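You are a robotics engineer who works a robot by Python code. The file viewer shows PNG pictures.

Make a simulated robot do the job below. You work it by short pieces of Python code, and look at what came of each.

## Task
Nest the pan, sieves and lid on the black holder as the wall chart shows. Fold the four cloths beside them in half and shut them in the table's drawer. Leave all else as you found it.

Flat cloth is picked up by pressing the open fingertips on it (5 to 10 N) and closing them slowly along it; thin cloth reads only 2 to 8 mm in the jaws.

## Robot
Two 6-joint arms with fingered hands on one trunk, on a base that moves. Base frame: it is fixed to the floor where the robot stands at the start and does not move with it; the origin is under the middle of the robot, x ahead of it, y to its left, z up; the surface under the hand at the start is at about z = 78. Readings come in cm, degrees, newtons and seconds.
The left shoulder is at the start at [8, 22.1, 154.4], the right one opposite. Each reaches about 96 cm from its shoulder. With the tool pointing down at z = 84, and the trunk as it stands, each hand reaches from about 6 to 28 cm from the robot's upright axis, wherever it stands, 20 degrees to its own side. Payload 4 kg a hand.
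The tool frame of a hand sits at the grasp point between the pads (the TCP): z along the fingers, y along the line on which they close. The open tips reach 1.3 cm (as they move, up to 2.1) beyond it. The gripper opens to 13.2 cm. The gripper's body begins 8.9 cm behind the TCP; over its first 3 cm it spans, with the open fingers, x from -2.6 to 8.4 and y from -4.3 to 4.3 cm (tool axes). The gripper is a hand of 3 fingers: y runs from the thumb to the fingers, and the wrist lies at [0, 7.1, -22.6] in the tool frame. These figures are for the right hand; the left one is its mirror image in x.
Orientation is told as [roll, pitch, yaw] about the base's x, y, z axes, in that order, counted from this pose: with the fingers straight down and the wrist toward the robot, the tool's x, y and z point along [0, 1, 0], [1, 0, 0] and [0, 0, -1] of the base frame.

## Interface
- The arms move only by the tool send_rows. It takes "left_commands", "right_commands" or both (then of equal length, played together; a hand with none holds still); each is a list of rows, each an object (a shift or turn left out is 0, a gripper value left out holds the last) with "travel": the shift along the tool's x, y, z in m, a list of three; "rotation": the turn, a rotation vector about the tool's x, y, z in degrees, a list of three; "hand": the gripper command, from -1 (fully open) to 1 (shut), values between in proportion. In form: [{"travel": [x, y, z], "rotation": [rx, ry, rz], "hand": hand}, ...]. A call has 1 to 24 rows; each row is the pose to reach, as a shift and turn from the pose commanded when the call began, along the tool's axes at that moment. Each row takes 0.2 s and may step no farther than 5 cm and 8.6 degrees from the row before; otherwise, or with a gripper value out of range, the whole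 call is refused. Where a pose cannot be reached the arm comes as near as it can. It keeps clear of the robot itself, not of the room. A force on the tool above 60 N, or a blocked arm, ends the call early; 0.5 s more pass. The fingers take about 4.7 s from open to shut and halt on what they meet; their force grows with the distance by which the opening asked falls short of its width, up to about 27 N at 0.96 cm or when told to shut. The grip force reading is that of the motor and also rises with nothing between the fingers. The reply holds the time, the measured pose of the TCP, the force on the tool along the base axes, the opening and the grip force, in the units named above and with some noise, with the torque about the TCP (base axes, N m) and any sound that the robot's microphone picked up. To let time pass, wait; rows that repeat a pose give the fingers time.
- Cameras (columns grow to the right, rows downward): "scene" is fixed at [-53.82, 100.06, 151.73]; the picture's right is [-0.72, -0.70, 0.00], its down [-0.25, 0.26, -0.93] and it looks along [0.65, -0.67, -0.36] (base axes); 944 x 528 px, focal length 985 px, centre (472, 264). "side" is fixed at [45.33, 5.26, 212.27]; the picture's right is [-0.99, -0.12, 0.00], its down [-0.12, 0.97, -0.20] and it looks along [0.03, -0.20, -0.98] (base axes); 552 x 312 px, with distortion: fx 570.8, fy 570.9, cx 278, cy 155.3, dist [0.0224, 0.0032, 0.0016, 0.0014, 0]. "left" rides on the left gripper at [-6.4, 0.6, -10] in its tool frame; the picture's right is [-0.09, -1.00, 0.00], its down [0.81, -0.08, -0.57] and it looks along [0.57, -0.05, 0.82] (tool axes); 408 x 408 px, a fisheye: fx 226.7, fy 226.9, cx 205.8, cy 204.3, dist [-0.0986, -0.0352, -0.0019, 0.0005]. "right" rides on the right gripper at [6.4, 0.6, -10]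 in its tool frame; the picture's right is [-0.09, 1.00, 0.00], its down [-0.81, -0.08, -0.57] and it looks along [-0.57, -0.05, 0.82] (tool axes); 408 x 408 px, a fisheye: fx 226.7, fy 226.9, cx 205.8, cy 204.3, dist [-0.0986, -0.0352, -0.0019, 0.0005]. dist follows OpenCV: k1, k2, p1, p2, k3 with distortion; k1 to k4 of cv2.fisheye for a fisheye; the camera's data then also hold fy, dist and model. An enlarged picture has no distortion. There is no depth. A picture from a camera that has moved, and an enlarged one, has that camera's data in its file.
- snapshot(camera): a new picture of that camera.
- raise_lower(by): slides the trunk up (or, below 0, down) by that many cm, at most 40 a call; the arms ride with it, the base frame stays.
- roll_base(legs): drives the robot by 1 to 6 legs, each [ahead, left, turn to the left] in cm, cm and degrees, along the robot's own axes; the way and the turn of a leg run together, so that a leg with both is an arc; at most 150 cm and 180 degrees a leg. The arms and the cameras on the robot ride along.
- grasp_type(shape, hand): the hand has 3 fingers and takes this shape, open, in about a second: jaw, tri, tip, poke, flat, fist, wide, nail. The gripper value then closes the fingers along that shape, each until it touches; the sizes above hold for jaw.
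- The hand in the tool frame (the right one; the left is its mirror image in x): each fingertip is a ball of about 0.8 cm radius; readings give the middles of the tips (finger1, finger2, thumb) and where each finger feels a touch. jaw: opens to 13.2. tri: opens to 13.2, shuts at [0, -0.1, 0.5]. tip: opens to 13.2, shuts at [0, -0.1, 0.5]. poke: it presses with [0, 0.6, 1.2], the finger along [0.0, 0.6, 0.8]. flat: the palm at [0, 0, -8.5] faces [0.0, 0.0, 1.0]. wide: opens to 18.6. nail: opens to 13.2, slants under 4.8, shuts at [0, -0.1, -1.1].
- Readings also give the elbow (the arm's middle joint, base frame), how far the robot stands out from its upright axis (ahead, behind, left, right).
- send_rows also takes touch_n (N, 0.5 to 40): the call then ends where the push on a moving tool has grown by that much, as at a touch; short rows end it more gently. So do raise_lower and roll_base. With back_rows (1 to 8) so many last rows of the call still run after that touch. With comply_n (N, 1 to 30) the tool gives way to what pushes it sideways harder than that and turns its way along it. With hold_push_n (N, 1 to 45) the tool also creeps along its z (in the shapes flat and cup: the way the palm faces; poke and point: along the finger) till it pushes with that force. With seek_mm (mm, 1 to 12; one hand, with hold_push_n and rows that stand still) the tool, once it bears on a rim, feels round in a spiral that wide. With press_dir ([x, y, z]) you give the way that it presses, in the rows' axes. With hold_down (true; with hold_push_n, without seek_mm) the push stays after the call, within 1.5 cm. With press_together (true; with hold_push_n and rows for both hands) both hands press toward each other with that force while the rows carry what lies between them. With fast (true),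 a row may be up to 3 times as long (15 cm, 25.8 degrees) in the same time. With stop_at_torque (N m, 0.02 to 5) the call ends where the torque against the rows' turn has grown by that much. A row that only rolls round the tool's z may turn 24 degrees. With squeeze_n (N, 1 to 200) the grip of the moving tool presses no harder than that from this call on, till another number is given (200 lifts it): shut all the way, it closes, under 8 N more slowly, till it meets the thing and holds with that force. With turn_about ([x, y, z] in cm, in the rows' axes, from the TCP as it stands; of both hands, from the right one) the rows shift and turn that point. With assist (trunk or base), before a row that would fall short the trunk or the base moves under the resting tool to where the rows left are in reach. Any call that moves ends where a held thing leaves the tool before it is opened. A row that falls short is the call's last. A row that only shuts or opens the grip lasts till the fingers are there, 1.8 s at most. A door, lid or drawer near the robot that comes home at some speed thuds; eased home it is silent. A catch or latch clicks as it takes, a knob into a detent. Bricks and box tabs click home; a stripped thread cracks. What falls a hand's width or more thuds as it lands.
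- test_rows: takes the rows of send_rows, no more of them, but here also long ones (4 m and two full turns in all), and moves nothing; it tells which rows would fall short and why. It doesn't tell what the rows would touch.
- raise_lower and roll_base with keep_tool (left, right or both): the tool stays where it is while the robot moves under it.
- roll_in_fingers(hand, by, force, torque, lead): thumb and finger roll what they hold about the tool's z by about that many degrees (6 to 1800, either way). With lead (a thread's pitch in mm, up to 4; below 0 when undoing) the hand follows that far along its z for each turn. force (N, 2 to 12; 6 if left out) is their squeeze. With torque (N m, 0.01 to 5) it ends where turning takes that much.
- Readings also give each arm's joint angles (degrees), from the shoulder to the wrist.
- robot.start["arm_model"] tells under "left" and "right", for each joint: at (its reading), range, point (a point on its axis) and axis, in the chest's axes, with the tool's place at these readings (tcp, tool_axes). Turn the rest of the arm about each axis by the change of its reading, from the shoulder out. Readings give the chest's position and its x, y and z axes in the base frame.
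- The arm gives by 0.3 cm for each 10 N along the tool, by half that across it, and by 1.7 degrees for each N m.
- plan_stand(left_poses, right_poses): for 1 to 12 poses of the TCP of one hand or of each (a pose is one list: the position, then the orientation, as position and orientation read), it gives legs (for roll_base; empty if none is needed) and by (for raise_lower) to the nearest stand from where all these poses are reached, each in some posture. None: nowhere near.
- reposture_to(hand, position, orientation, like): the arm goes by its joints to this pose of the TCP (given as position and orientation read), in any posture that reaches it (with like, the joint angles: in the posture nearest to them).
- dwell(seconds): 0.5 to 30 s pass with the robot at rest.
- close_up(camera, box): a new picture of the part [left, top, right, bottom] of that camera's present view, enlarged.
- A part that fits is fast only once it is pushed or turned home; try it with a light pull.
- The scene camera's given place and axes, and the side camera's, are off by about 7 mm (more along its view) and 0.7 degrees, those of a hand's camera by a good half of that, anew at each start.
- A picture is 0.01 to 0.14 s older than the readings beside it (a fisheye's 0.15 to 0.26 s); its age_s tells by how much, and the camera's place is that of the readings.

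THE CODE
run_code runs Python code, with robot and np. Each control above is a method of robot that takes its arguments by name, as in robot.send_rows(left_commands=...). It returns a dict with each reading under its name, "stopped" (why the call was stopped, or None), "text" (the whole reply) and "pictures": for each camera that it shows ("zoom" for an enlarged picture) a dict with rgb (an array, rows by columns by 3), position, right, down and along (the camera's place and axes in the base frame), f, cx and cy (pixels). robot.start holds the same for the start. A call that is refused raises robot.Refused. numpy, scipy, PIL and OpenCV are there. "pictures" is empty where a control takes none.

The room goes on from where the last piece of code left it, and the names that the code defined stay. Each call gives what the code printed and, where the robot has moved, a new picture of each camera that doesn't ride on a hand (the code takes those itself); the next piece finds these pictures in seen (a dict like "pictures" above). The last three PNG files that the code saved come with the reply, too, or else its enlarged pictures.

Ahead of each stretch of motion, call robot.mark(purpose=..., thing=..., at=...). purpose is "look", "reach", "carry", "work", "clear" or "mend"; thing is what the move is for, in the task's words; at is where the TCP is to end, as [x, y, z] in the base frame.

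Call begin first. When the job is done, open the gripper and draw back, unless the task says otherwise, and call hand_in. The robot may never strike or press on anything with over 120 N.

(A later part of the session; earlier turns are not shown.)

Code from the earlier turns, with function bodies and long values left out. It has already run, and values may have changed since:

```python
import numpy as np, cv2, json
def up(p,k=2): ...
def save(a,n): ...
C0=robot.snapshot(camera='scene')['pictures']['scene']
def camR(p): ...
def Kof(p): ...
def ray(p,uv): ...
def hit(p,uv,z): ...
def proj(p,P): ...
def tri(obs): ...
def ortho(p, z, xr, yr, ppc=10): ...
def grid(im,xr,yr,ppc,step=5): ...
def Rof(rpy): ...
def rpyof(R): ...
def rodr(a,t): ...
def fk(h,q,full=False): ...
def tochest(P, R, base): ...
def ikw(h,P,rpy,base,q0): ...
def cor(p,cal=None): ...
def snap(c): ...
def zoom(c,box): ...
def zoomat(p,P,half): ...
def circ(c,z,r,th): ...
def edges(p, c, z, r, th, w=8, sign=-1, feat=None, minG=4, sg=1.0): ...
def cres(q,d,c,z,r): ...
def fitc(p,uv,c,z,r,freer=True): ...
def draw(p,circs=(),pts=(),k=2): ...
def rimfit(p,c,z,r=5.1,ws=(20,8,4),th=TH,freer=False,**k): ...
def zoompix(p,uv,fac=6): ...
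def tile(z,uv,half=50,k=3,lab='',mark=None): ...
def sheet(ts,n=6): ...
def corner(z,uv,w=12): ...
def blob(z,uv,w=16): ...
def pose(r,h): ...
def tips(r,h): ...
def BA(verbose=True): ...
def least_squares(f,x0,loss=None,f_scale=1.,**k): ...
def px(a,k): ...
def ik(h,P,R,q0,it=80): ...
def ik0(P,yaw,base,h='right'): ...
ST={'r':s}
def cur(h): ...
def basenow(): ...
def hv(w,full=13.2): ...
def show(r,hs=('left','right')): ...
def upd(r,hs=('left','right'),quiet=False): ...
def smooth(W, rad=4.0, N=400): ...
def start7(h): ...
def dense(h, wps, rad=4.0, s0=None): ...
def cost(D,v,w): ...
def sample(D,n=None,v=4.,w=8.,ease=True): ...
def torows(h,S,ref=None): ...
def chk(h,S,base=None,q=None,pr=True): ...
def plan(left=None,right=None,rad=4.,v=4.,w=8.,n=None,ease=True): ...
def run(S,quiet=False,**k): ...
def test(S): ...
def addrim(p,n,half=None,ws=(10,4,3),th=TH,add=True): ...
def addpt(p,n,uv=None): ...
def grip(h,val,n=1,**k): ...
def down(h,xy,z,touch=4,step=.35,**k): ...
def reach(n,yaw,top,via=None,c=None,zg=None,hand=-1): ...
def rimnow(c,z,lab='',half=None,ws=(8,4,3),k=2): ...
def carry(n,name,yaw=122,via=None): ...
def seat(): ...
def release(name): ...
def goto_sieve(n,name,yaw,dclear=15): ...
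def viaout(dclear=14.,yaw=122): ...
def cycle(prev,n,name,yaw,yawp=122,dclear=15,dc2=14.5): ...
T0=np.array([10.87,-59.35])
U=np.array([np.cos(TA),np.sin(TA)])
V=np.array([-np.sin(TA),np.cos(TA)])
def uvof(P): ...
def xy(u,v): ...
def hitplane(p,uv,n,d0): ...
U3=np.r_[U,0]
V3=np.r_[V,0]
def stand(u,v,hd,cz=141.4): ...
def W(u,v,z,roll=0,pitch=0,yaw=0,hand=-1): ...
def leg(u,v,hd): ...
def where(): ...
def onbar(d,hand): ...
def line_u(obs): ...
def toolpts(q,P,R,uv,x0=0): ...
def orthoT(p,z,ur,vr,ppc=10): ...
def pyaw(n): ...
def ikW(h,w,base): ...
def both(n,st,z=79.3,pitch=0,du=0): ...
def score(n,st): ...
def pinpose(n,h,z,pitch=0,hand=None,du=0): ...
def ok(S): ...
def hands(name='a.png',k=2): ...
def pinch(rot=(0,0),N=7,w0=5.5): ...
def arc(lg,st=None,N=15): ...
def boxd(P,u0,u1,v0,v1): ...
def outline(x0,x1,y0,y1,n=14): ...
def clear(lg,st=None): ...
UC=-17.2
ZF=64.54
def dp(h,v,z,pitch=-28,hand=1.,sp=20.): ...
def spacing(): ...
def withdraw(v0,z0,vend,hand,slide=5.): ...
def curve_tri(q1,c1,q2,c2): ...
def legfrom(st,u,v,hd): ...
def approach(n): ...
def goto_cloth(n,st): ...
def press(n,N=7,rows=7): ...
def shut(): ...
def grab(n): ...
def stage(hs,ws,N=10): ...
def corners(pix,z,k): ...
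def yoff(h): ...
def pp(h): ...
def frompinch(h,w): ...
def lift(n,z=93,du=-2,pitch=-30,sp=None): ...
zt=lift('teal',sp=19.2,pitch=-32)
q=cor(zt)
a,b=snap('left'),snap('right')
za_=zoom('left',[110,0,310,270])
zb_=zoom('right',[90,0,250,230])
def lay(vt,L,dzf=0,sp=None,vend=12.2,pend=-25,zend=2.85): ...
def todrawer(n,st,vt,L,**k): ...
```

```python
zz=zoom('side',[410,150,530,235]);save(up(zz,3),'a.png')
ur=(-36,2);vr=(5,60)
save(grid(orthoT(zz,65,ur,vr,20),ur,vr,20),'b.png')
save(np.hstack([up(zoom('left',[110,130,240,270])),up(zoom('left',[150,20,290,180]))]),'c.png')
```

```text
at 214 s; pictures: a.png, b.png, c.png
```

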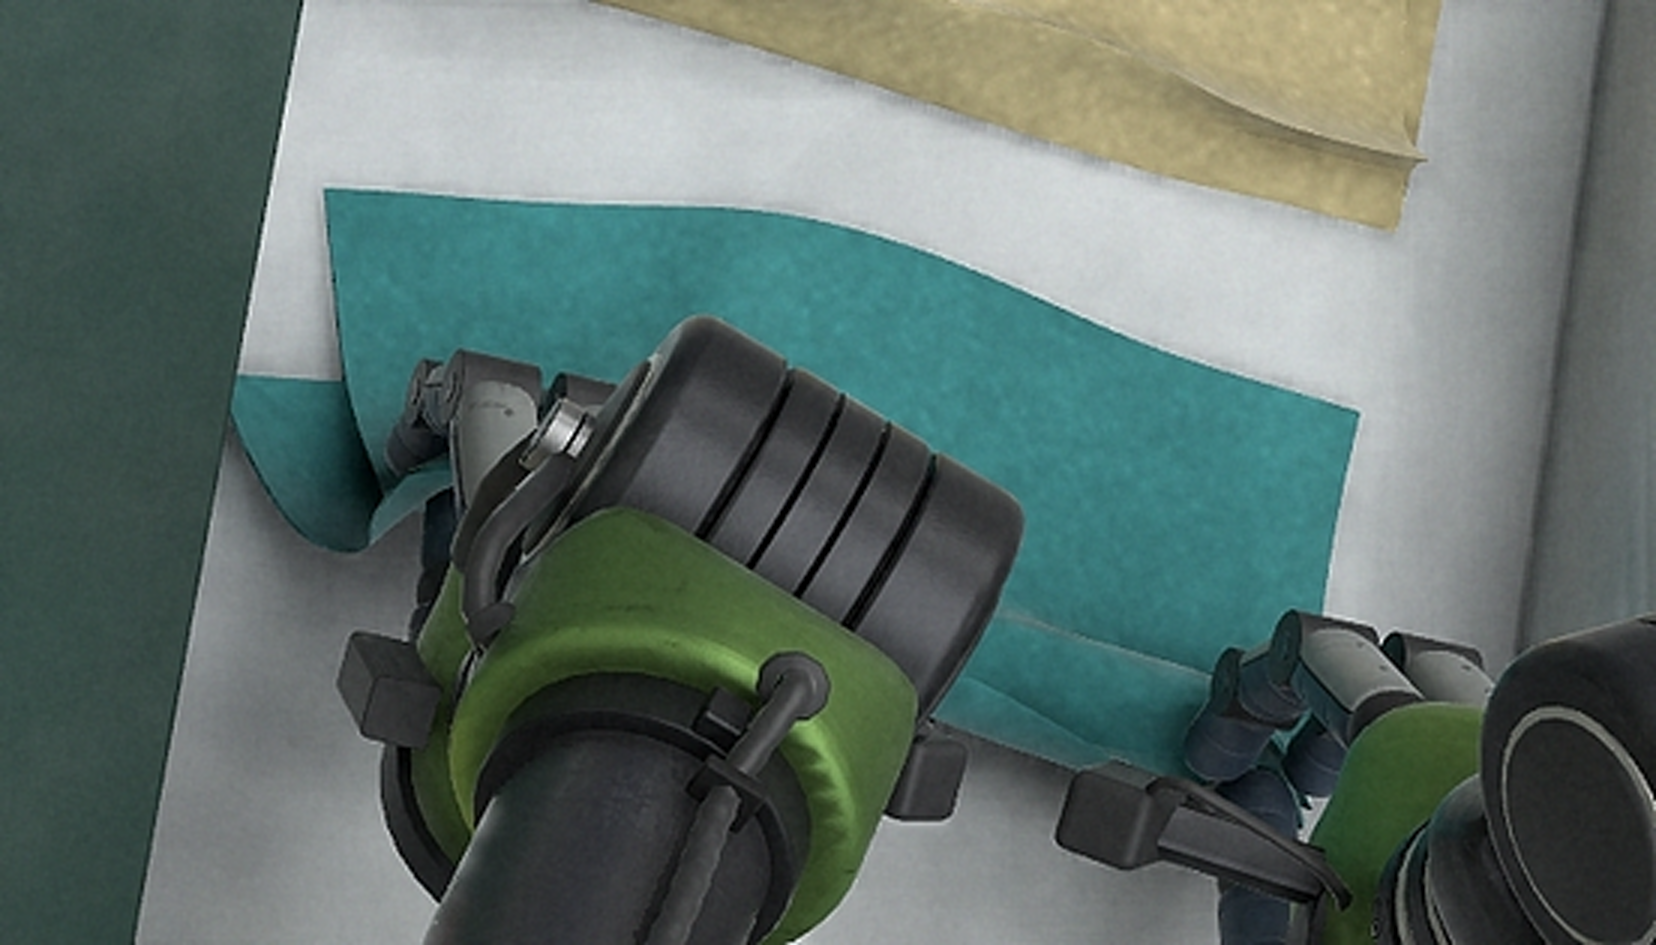

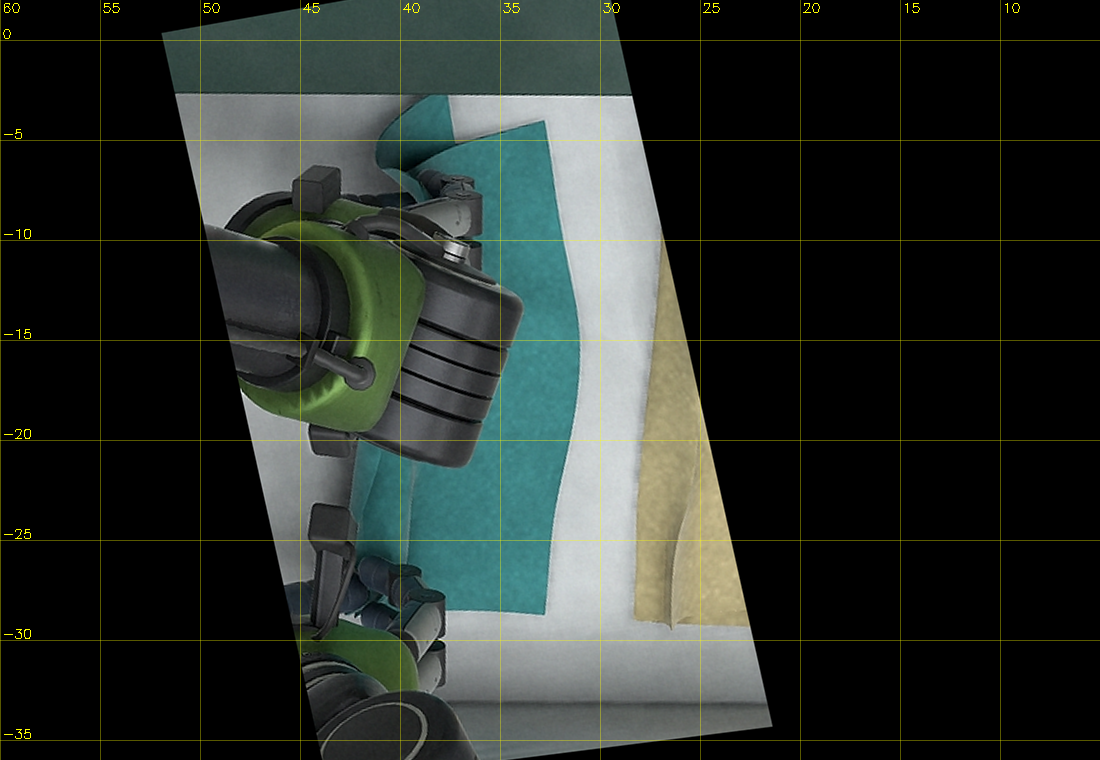

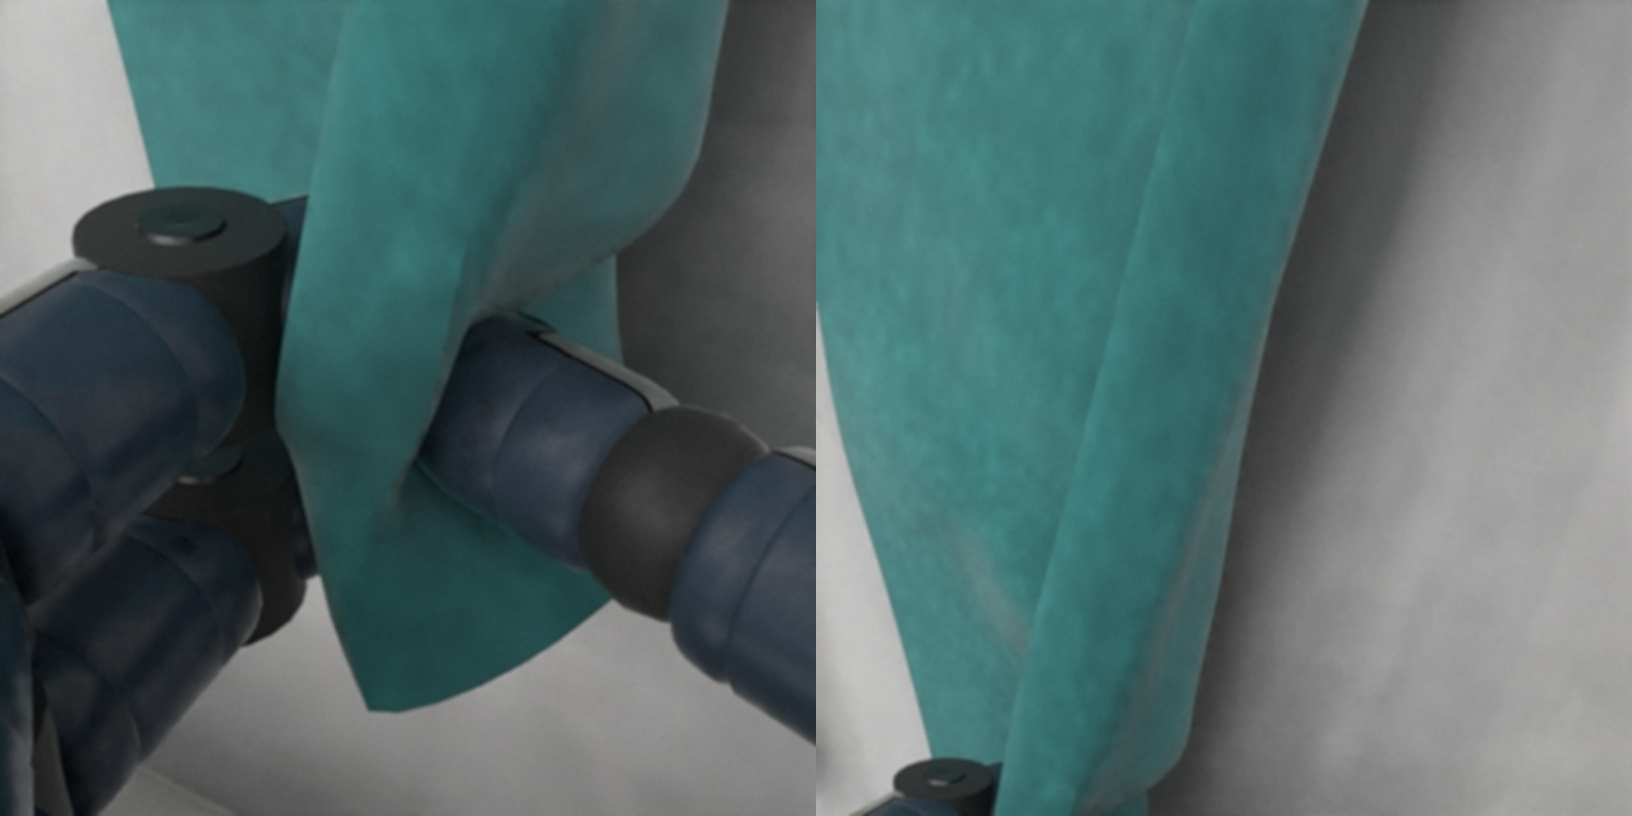

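```python
robot.mark(purpose='work',thing='teal cloth',at=[*map(float,xy(UC,45)),67.1])
S=plan(left=[W(-7.7,45.6,67.0,0,-19,-90,1.)],right=[W(-26.9,44.6,67.3,0,-19,-90,1.)],v=.8,ease=False)
for h in S: chk(h,S[h])
r=run(S);where();hands()
zz=zoom('side',[410,155,530,240]);save(up(zz,3),'c.png')
save(grid(orthoT(zz,65,ur,vr,20),ur,vr,20),'b.png')
```

```text
left margins [47, 46, 45, 45, 44, 43] [-32.  -5.   0.  58.  10. -72.  23.]
right margins [48, 47, 46, 45, 44, 43] [-29.  -7.   0.  61.  12. -72.  27.]
t 216.0 stop=None
 l [7.13, -13.16, 66.96] [-0.1, -18.9, -95.0] F[0.0, 0.5, 0.6] T[-0.04, 0.07, 0.01] w0.99 g26.9 q[-32, -6, 0, 59, 10, -72, 23]
 r [-12.03, -12.61, 67.28] [0.0, -19.0, -94.9] F[-0.1, 2.2, 0.4] T[-0.38, -0.12, 0.0] w0.70 g26.5 q[-30, -7, 0, 61, 12, -72, 28] 
  chest [-1.28, 16.91, 151.99] [-1.02, 16.49, -90.9] ["left joints allow a turn about the tool's z of: [210.0, -120.0]", "right joints allow a turn about the tool's z of: [110.0, -220.0]"]
base uv [-18.39  74.53] hd -86.0 | L [-7.71 45.7  66.96] R [-26.85  44.59  67.28]
at 217 s; pictures: scene, side, a.png, c.png, b.png
```

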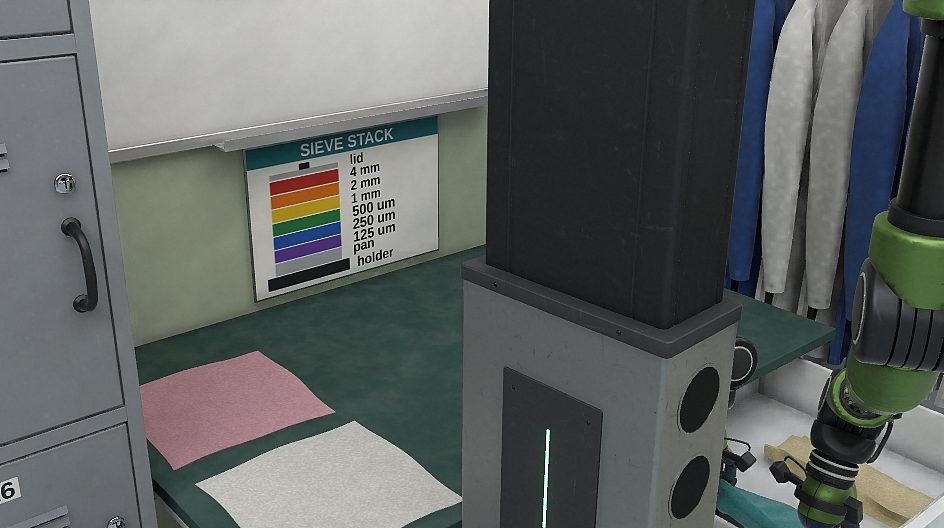

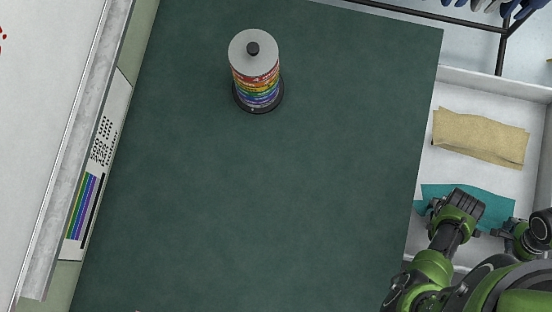

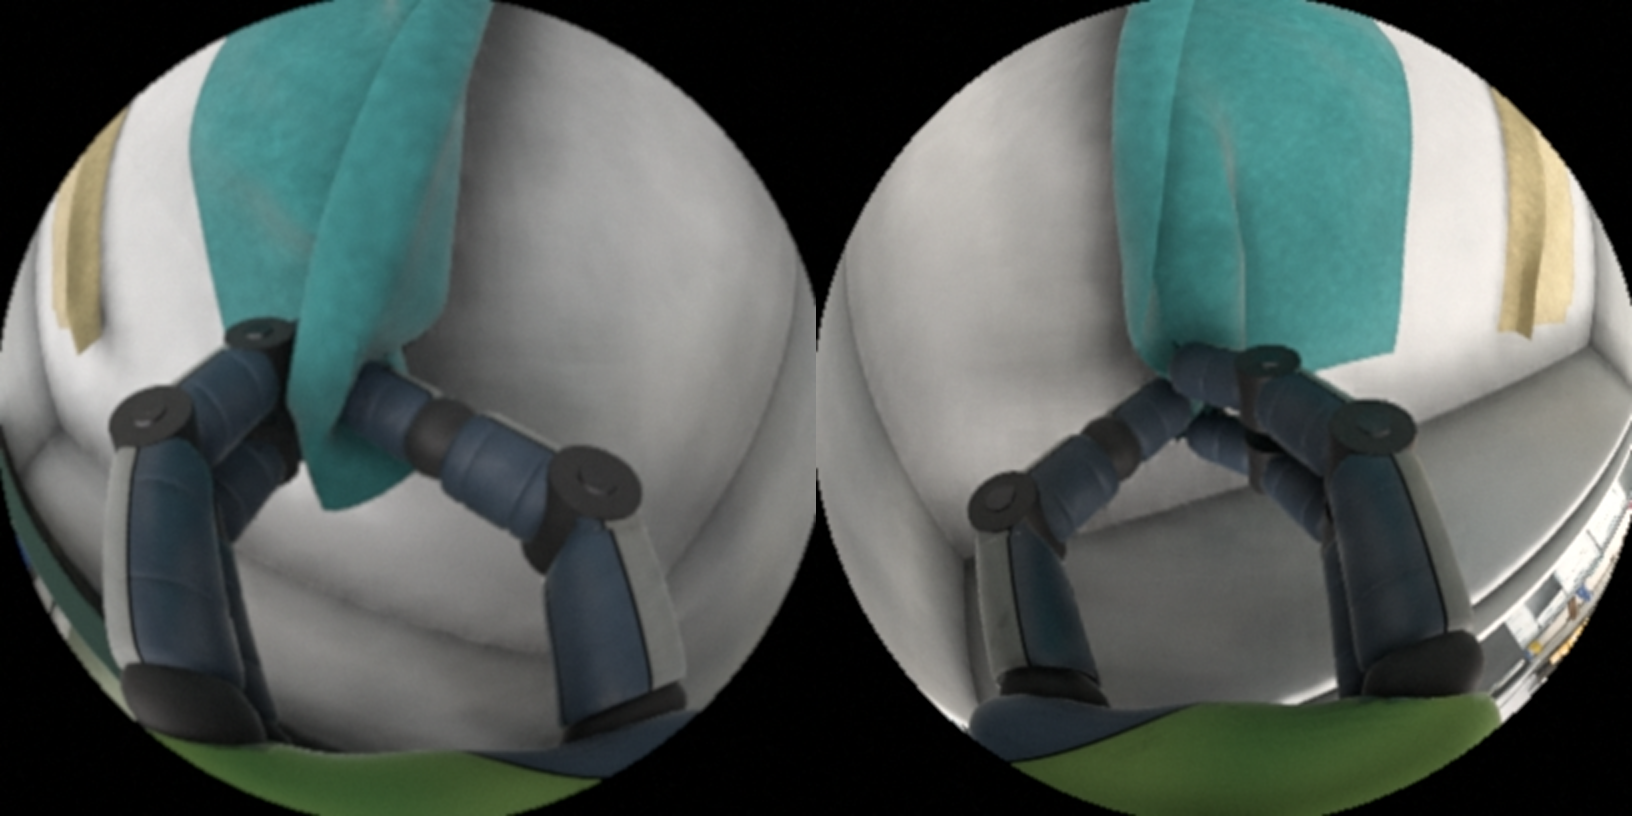

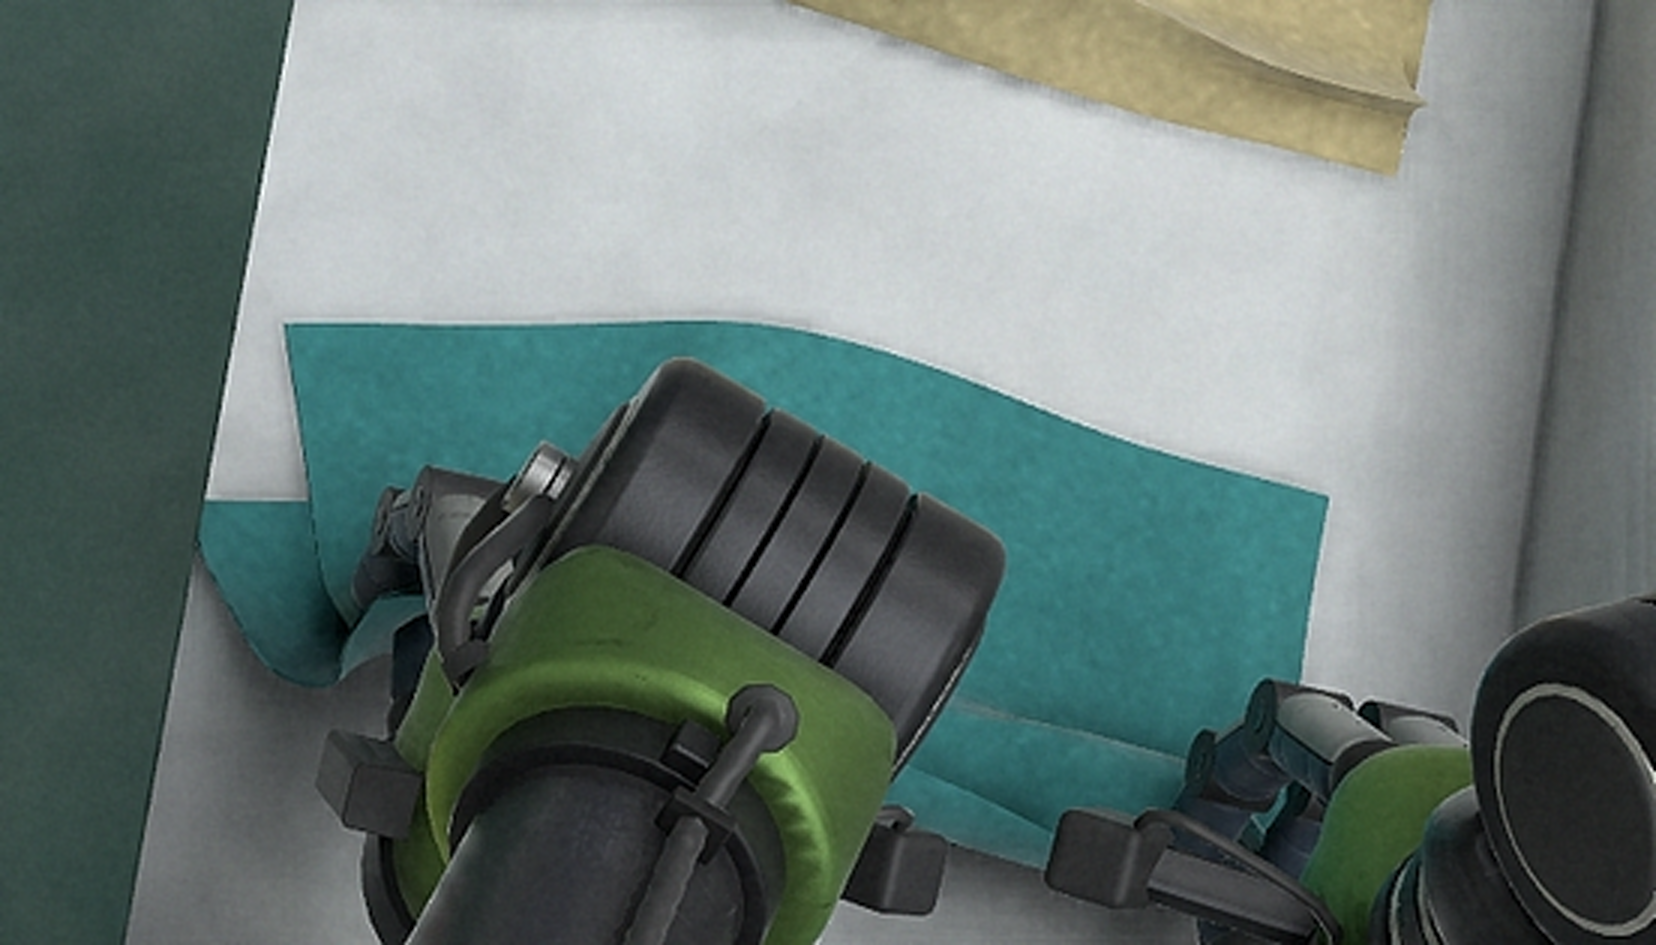

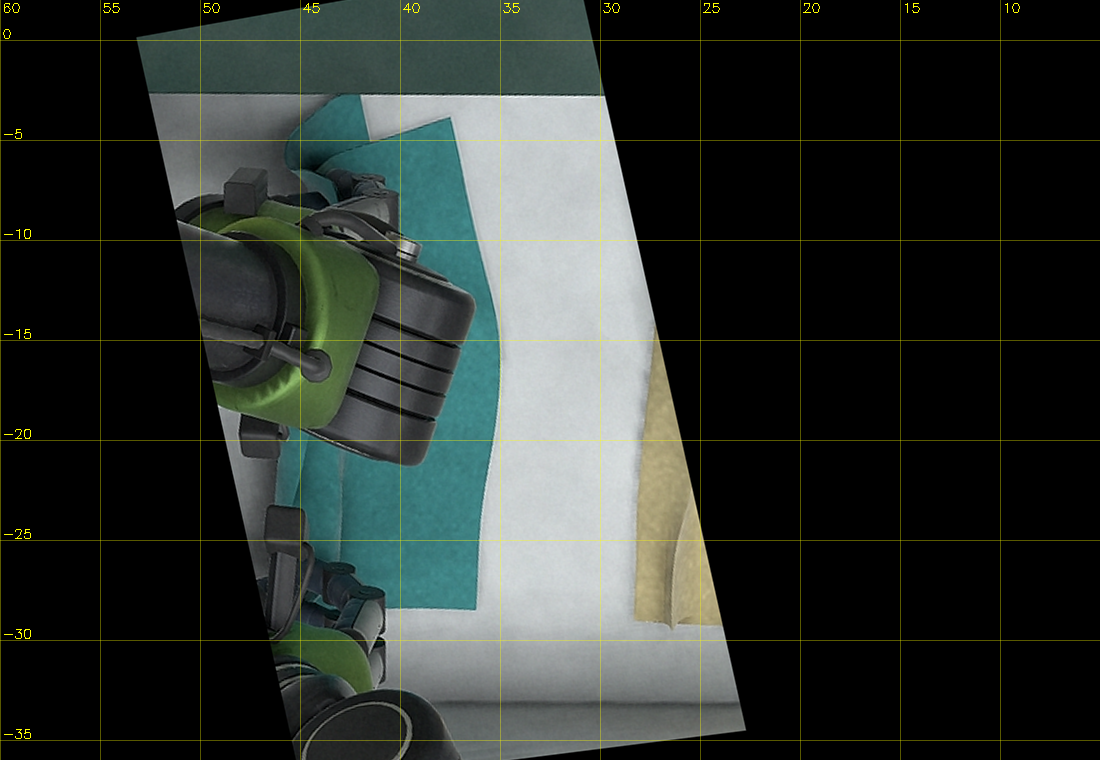

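```python
where()
hands()
```

```text
base uv [-18.39  74.53] hd -86.0 | L [-7.71 45.7  66.96] R [-26.85  44.59  67.28]
at 217 s; pictures: a.png
```

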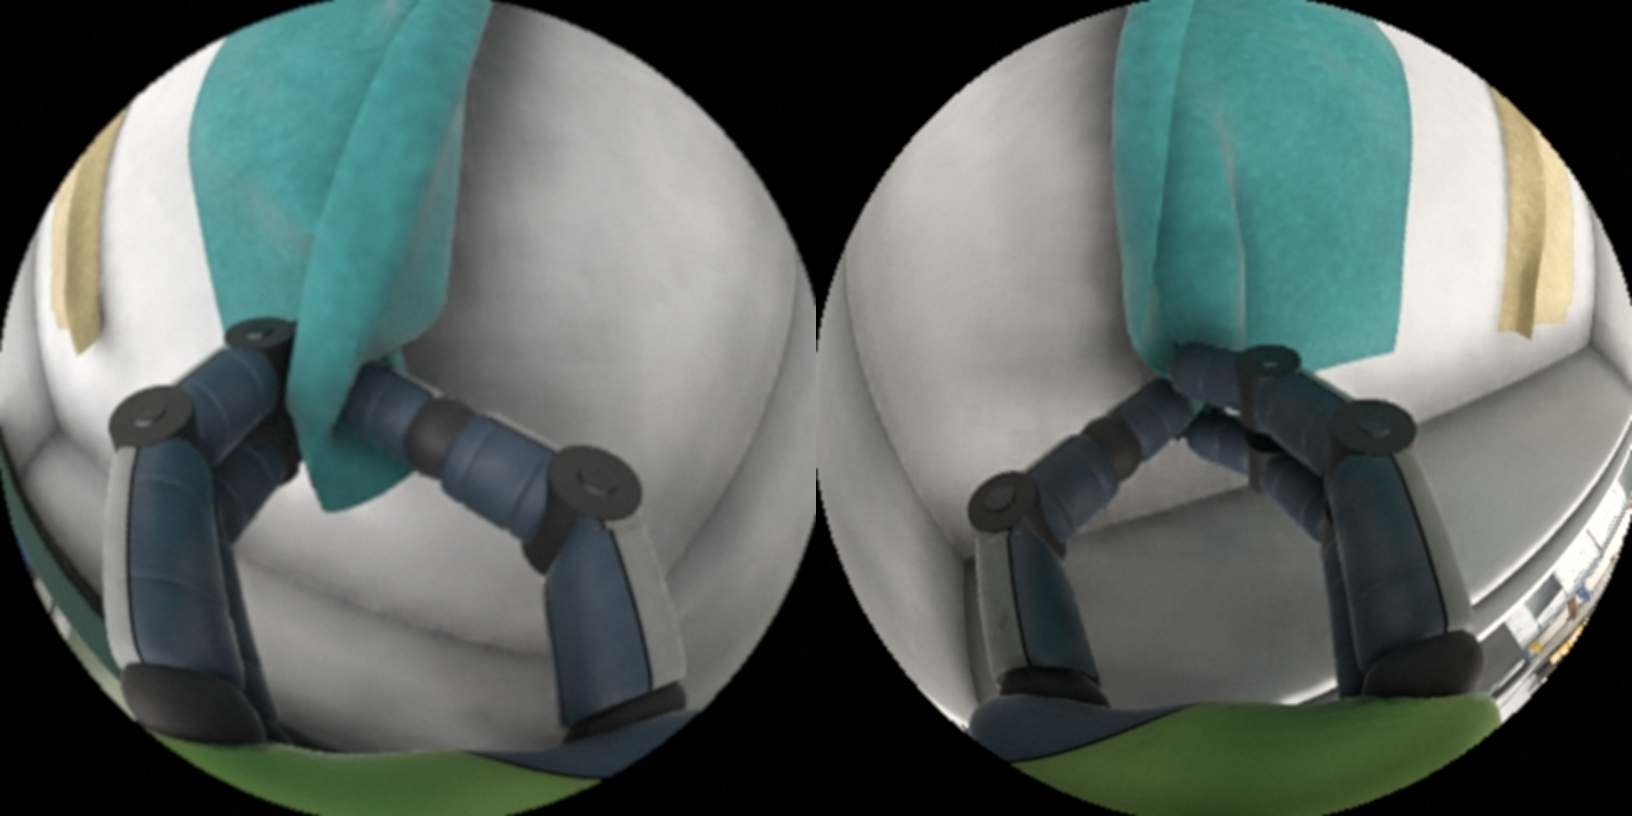

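```python
z1=zoom('side',[410,130,530,240]);z2=zoom('scene',[745,400,944,528])
save(up(z1,1.5),'a.png');save(up(z2,1.8),'b.png')
ur=(-36,2);vr=(5,60)
save(grid(orthoT(z1,64.8,ur,vr,16),ur,vr,16),'c.png')
print(ST['r']['text'])
```

```text
time_s: 216.0
left_position: [7.13, -13.16, 66.96]
left_orientation: [-0.1, -18.9, -95.0]
left_contact_force: [0.0, 0.5, 0.6]
left_ft_torque: [-0.04, 0.07, 0.01]
left_width: 0.99
left_grasp_force: 26.9
left_shape: jaw
left_fingertips: [[-1.23, 2.15, 0.42], [1.21, 2.24, 0.45], [-0.06, 1.31, -0.51]]
left_joint angles: [-31.5, -5.7, 0.0, 58.6, 10.1, -71.9, 22.7]
left_elbow: [20.6, 8.6, 114.3]
right_position: [-12.03, -12.61, 67.28]
right_orientation: [0.0, -19.0, -94.9]
right_contact_force: [-0.1, 2.2, 0.4]
right_ft_torque: [-0.38, -0.12, 0.0]
right_width: 0.7
right_grasp_force: 26.5
right_shape: jaw
right_fingertips: [[1.23, -0.49, 0.14], [-1.19, -0.39, 0.26], [0.0, -1.74, 0.2]]
right_joint angles: [-29.5, -7.4, 0.0, 60.9, 11.9, -71.6, 27.8]
right_elbow: [-24.0, 10.3, 114.3]
left joints allow a turn about the tool's z of: [210.0, -120.0]
right joints allow a turn about the tool's z of: [110.0, -220.0]
trunk travel left (down, up): [-77.3, 6.7]
robot x, y, heading: [-1.02, 16.49, -90.9]
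stands out: [36.0, 29.0, 32.0, 32.0]
chest position: [-1.28, 16.91, 151.99]
chest axes: [[-0.0178, -0.9998, -0.0008], [0.9998, -0.0178, 0.0], [0.0, -0.0008, 1.0]]
at 217 s; pictures: a.png, b.png, c.png
```

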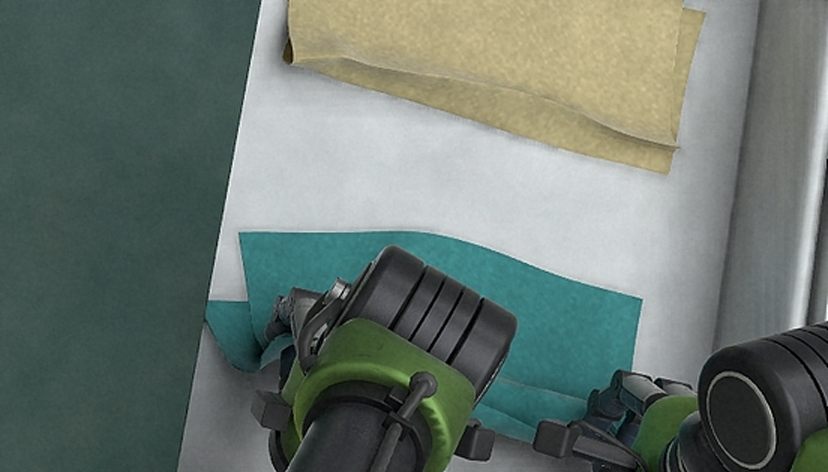

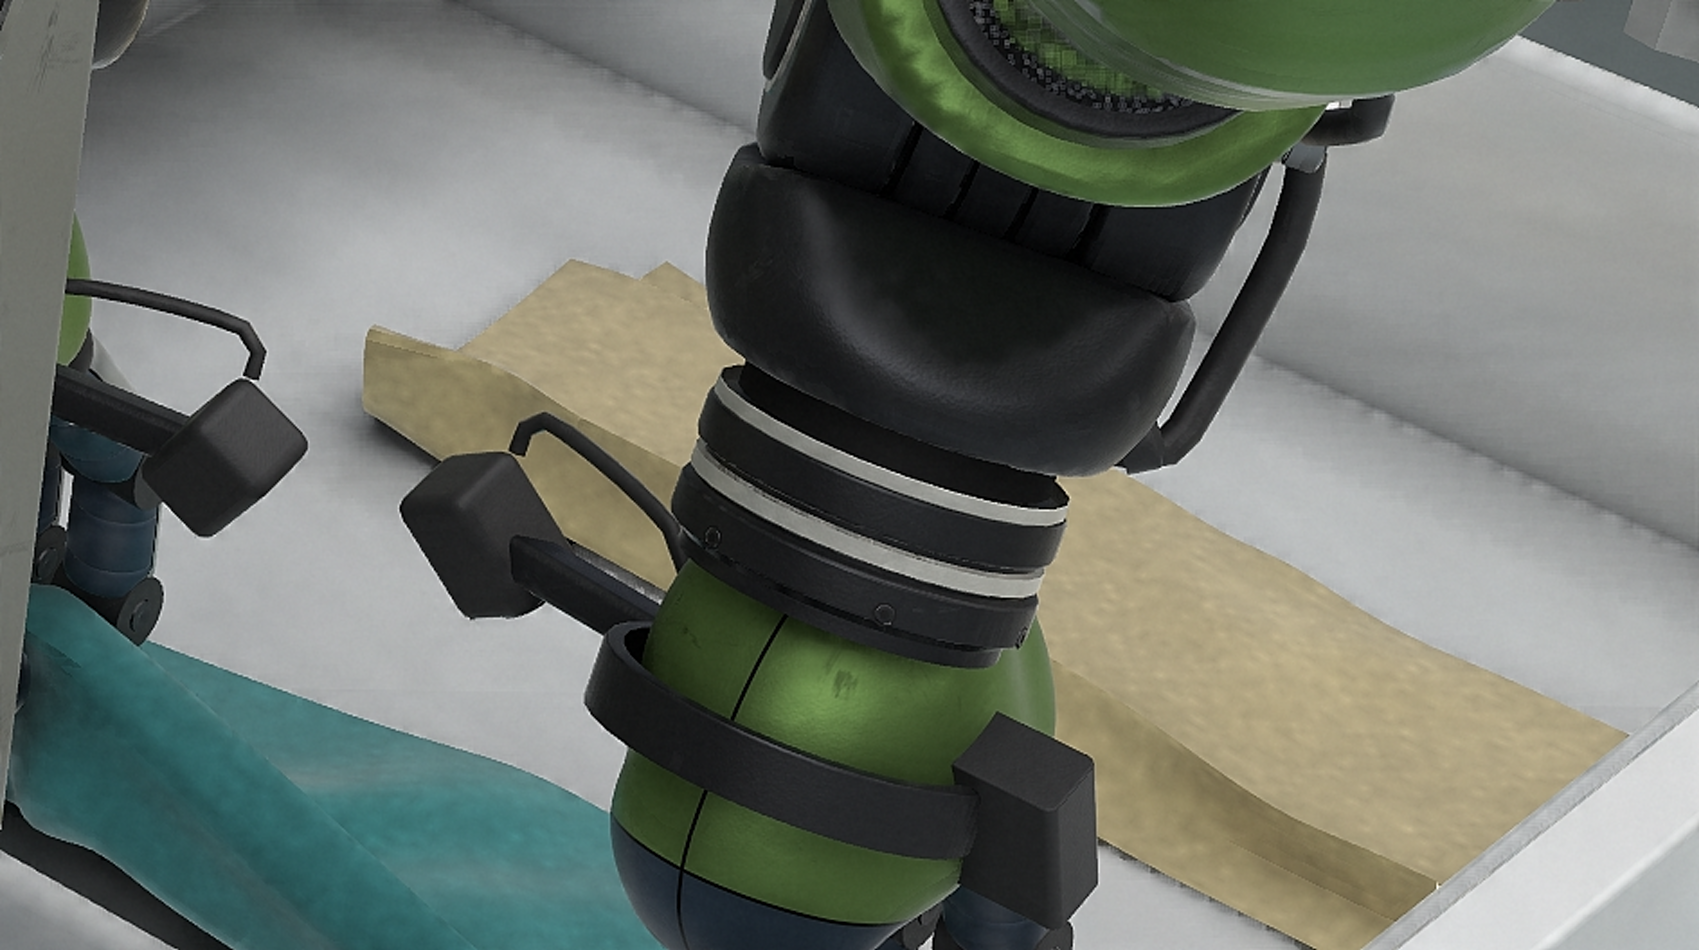

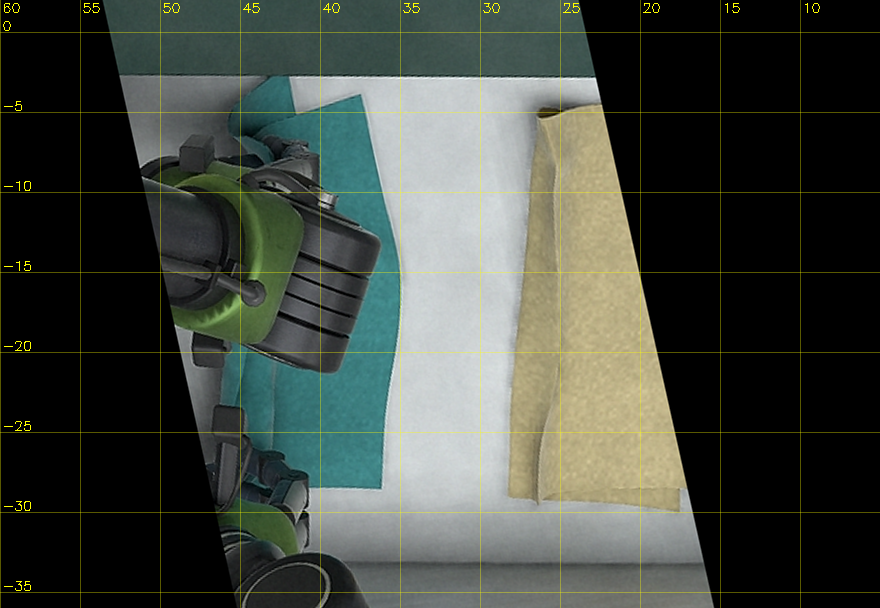

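```python
print(robot.start['arm_model']['left']['range'])
print(basenow())
for h,u in(('left',-7.7),('right',-26.85)):
    q0=np.array(ST['r'][h+'_joint angles'],float)
    for v,z in((51,78),(46,71),(41,67.3),(36,67.3)):
        o=[]
        for p in(-10,0,10,15,20,25):
            w=W(u,v,z,0,p,-90,1)
            q,e,m=ikw(h,np.array(w[:3]),np.array(w[3:6]),basenow(),q0);o.append((p,int(m) if e<.1 else 'x',int(q[5])))
        print(h,v,z,o)
```

```text
[[-107.0, 107.0], [-66.0, 124.0], [0.0, 0.0], [2.0, 147.0], [-164.0, 164.0], [-115.0, 115.0], [-172.0, 172.0]]
(-1.28, 16.91, -90.9, 151.99)
left 51 78 [(-10, 15, -99), (0, 6, -108), (10, -1, -116), (15, -4, -119), (20, -6, -121), (25, -8, -123)]
left 46 71 [(-10, 26, -88), (0, 18, -96), (10, 14, -100), (15, 16, -98), (20, 'x', -92), (25, 'x', -96)]
left 41 67.3 [(-10, 35, -79), (0, 10, -75), (10, 'x', -87), (15, 'x', -92), (20, 'x', -97), (25, 'x', -101)]
left 36 67.3 [(-10, 18, -71), (0, 'x', -79), (10, 'x', -89), (15, 'x', -93), (20, 'x', -98), (25, 'x', -102)]
right 51 78 [(-10, 18, -96), (0, 8, -106), (10, 0, -114), (15, -2, -117), (20, -5, -120), (25, -7, -122)]
right 46 71 [(-10, 27, -87), (0, 19, -95), (10, 14, -100), (15, 13, -101), (20, 10, -94), (25, 'x', -97)]
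right 41 67.3 [(-10, 35, -79), (0, 29, -83), (10, 'x', -87), (15, 'x', -92), (20, 'x', -97), (25, 'x', -101)]
right 36 67.3 [(-10, 32, -76), (0, 'x', -78), (10, 'x', -89), (15, 'x', -93), (20, 'x', -98), (25, 'x', -102)]
at 217 s; pictures: none, as the robot has not moved
```

```python
b=basenow()
for cz in(152,149,147,145,143):
    bb=(b[0],b[1],b[2],cz)
    for h,u,path in(('left',-7.7,[(45.7,67,-19),(50.3,75,-15),(49.5,72.5,-12),(46,69,-8),(43,67.2,-5),(38,67.3,-5)]),('right',-26.85,[(44.6,67.3,-19),(49.5,77.5,-8),(48.5,75,-3),(44,70.5,7),(39.5,67.3,12),(35,67.3,5)])):
        q=np.array(ST['r'][h+'_joint angles'],float);o=[]
        for v,z,p in path:
            w=W(u,v,z,0,p,-90,1);q,e,m=ikw(h,np.array(w[:3]),np.array(w[3:6]),bb,q);o.append((int(m) if e<.1 else 'x',int(q[5])))
        print(cz,h,o)
```

```text
152 left [(43, -71), (25, -89), (26, -88), (28, -86), (32, -82), ('x', -71)]
152 right [(43, -71), (16, -98), (14, -100), (17, -97), ('x', -90), ('x', -85)]
149 left [(36, -78), (20, -94), (21, -93), (22, -92), (24, -90), (26, -88)]
149 right [(37, -77), (11, -103), (9, -105), (9, -105), ('x', -86), ('x', -81)]
147 left [(32, -82), (17, -97), (17, -97), (18, -96), (19, -95), (21, -93)]
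147 right [(33, -81), (8, -106), (6, -108), (5, -109), (16, -98), (21, -93)]
145 left [(29, -85), (14, -100), (14, -100), (15, -99), (15, -99), (16, -98)]
145 right [(30, -84), (5, -109), (3, -111), (1, -113), (8, -106), (13, -101)]
143 left [(25, -89), (11, -103), (11, -103), (11, -103), (11, -103), (12, -102)]
143 right [(26, -88), (2, -112), (0, -114), (-1, -116), (3, -111), (7, -107)]
at 217 s; pictures: none, as the robot has not moved
```

```python
robot.mark(purpose='mend',thing='teal cloth',at=[*map(float,xy(UC,50)),77.])
S=plan(left=[W(-7.7,47.5,71.5,0,-17,-90,1.),W(-7.7,50.3,75.3,0,-14,-90,1.)],right=[W(-26.85,46.8,73,0,-14,-90,1.),W(-26.85,49.5,78,0,-8,-90,1.)],v=1.8,w=5,rad=3)
for h in S: chk(h,S[h])
if ok(S):
    r=run(S);where();print(r['left_fingertips'],r['right_fingertips'])
    hands();z1=zoom('side',[410,150,530,260]);z2=zoom('scene',[700,380,944,528])
    save(up(z1,1.5),'b.png');save(up(z2,1.6),'c.png')
```

```text
left margins [41, 38, 35, 32, 29, 27, 25, 24] [-35. -17.   0.  85.  13. -91.  28.]
right margins [41, 36, 32, 28, 24, 20, 17, 15] [ -29.  -17.    0.   90.   17. -100.   32.]
every row is in reach
t 218.8 stop=None
 l [7.51, -8.63, 75.33] [-0.1, -14.1, -95.0] F[-0.1, 0.5, 0.8] T[-0.04, 0.1, -0.01] w0.96 g26.6 q[-34, -17, 0, 86, 13, -91, 28]
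 r [-11.68, -7.69, 77.98] [-0.2, -8.0, -94.9] F[0.7, 0.8, 0.2] T[-0.15, -0.03, -0.04] w0.70 g26.8 q[-30, -18, 0, 90, 17, -100, 33] 
  chest [-1.29, 16.94, 151.99] [-1.02, 16.49, -90.9] ["left joints allow a turn about the tool's z of: [210.0, -120.0]", "right joints allow a turn about the tool's z of: [120.0, -210.0]"]
base uv [-18.39  74.53] hd -86.0 | L [-7.72 50.24 75.33] R [-26.92  49.52  77.98]
[[-1.23, 2.15, 0.42], [1.21, 2.24, 0.45], [-0.06, 1.31, -0.51]] [[1.23, -0.49, 0.14], [-1.28, -0.45, 0.21], [0.0, -1.74, 0.2]]
at 220 s; pictures: scene, side, a.png, b.png, c.png
```

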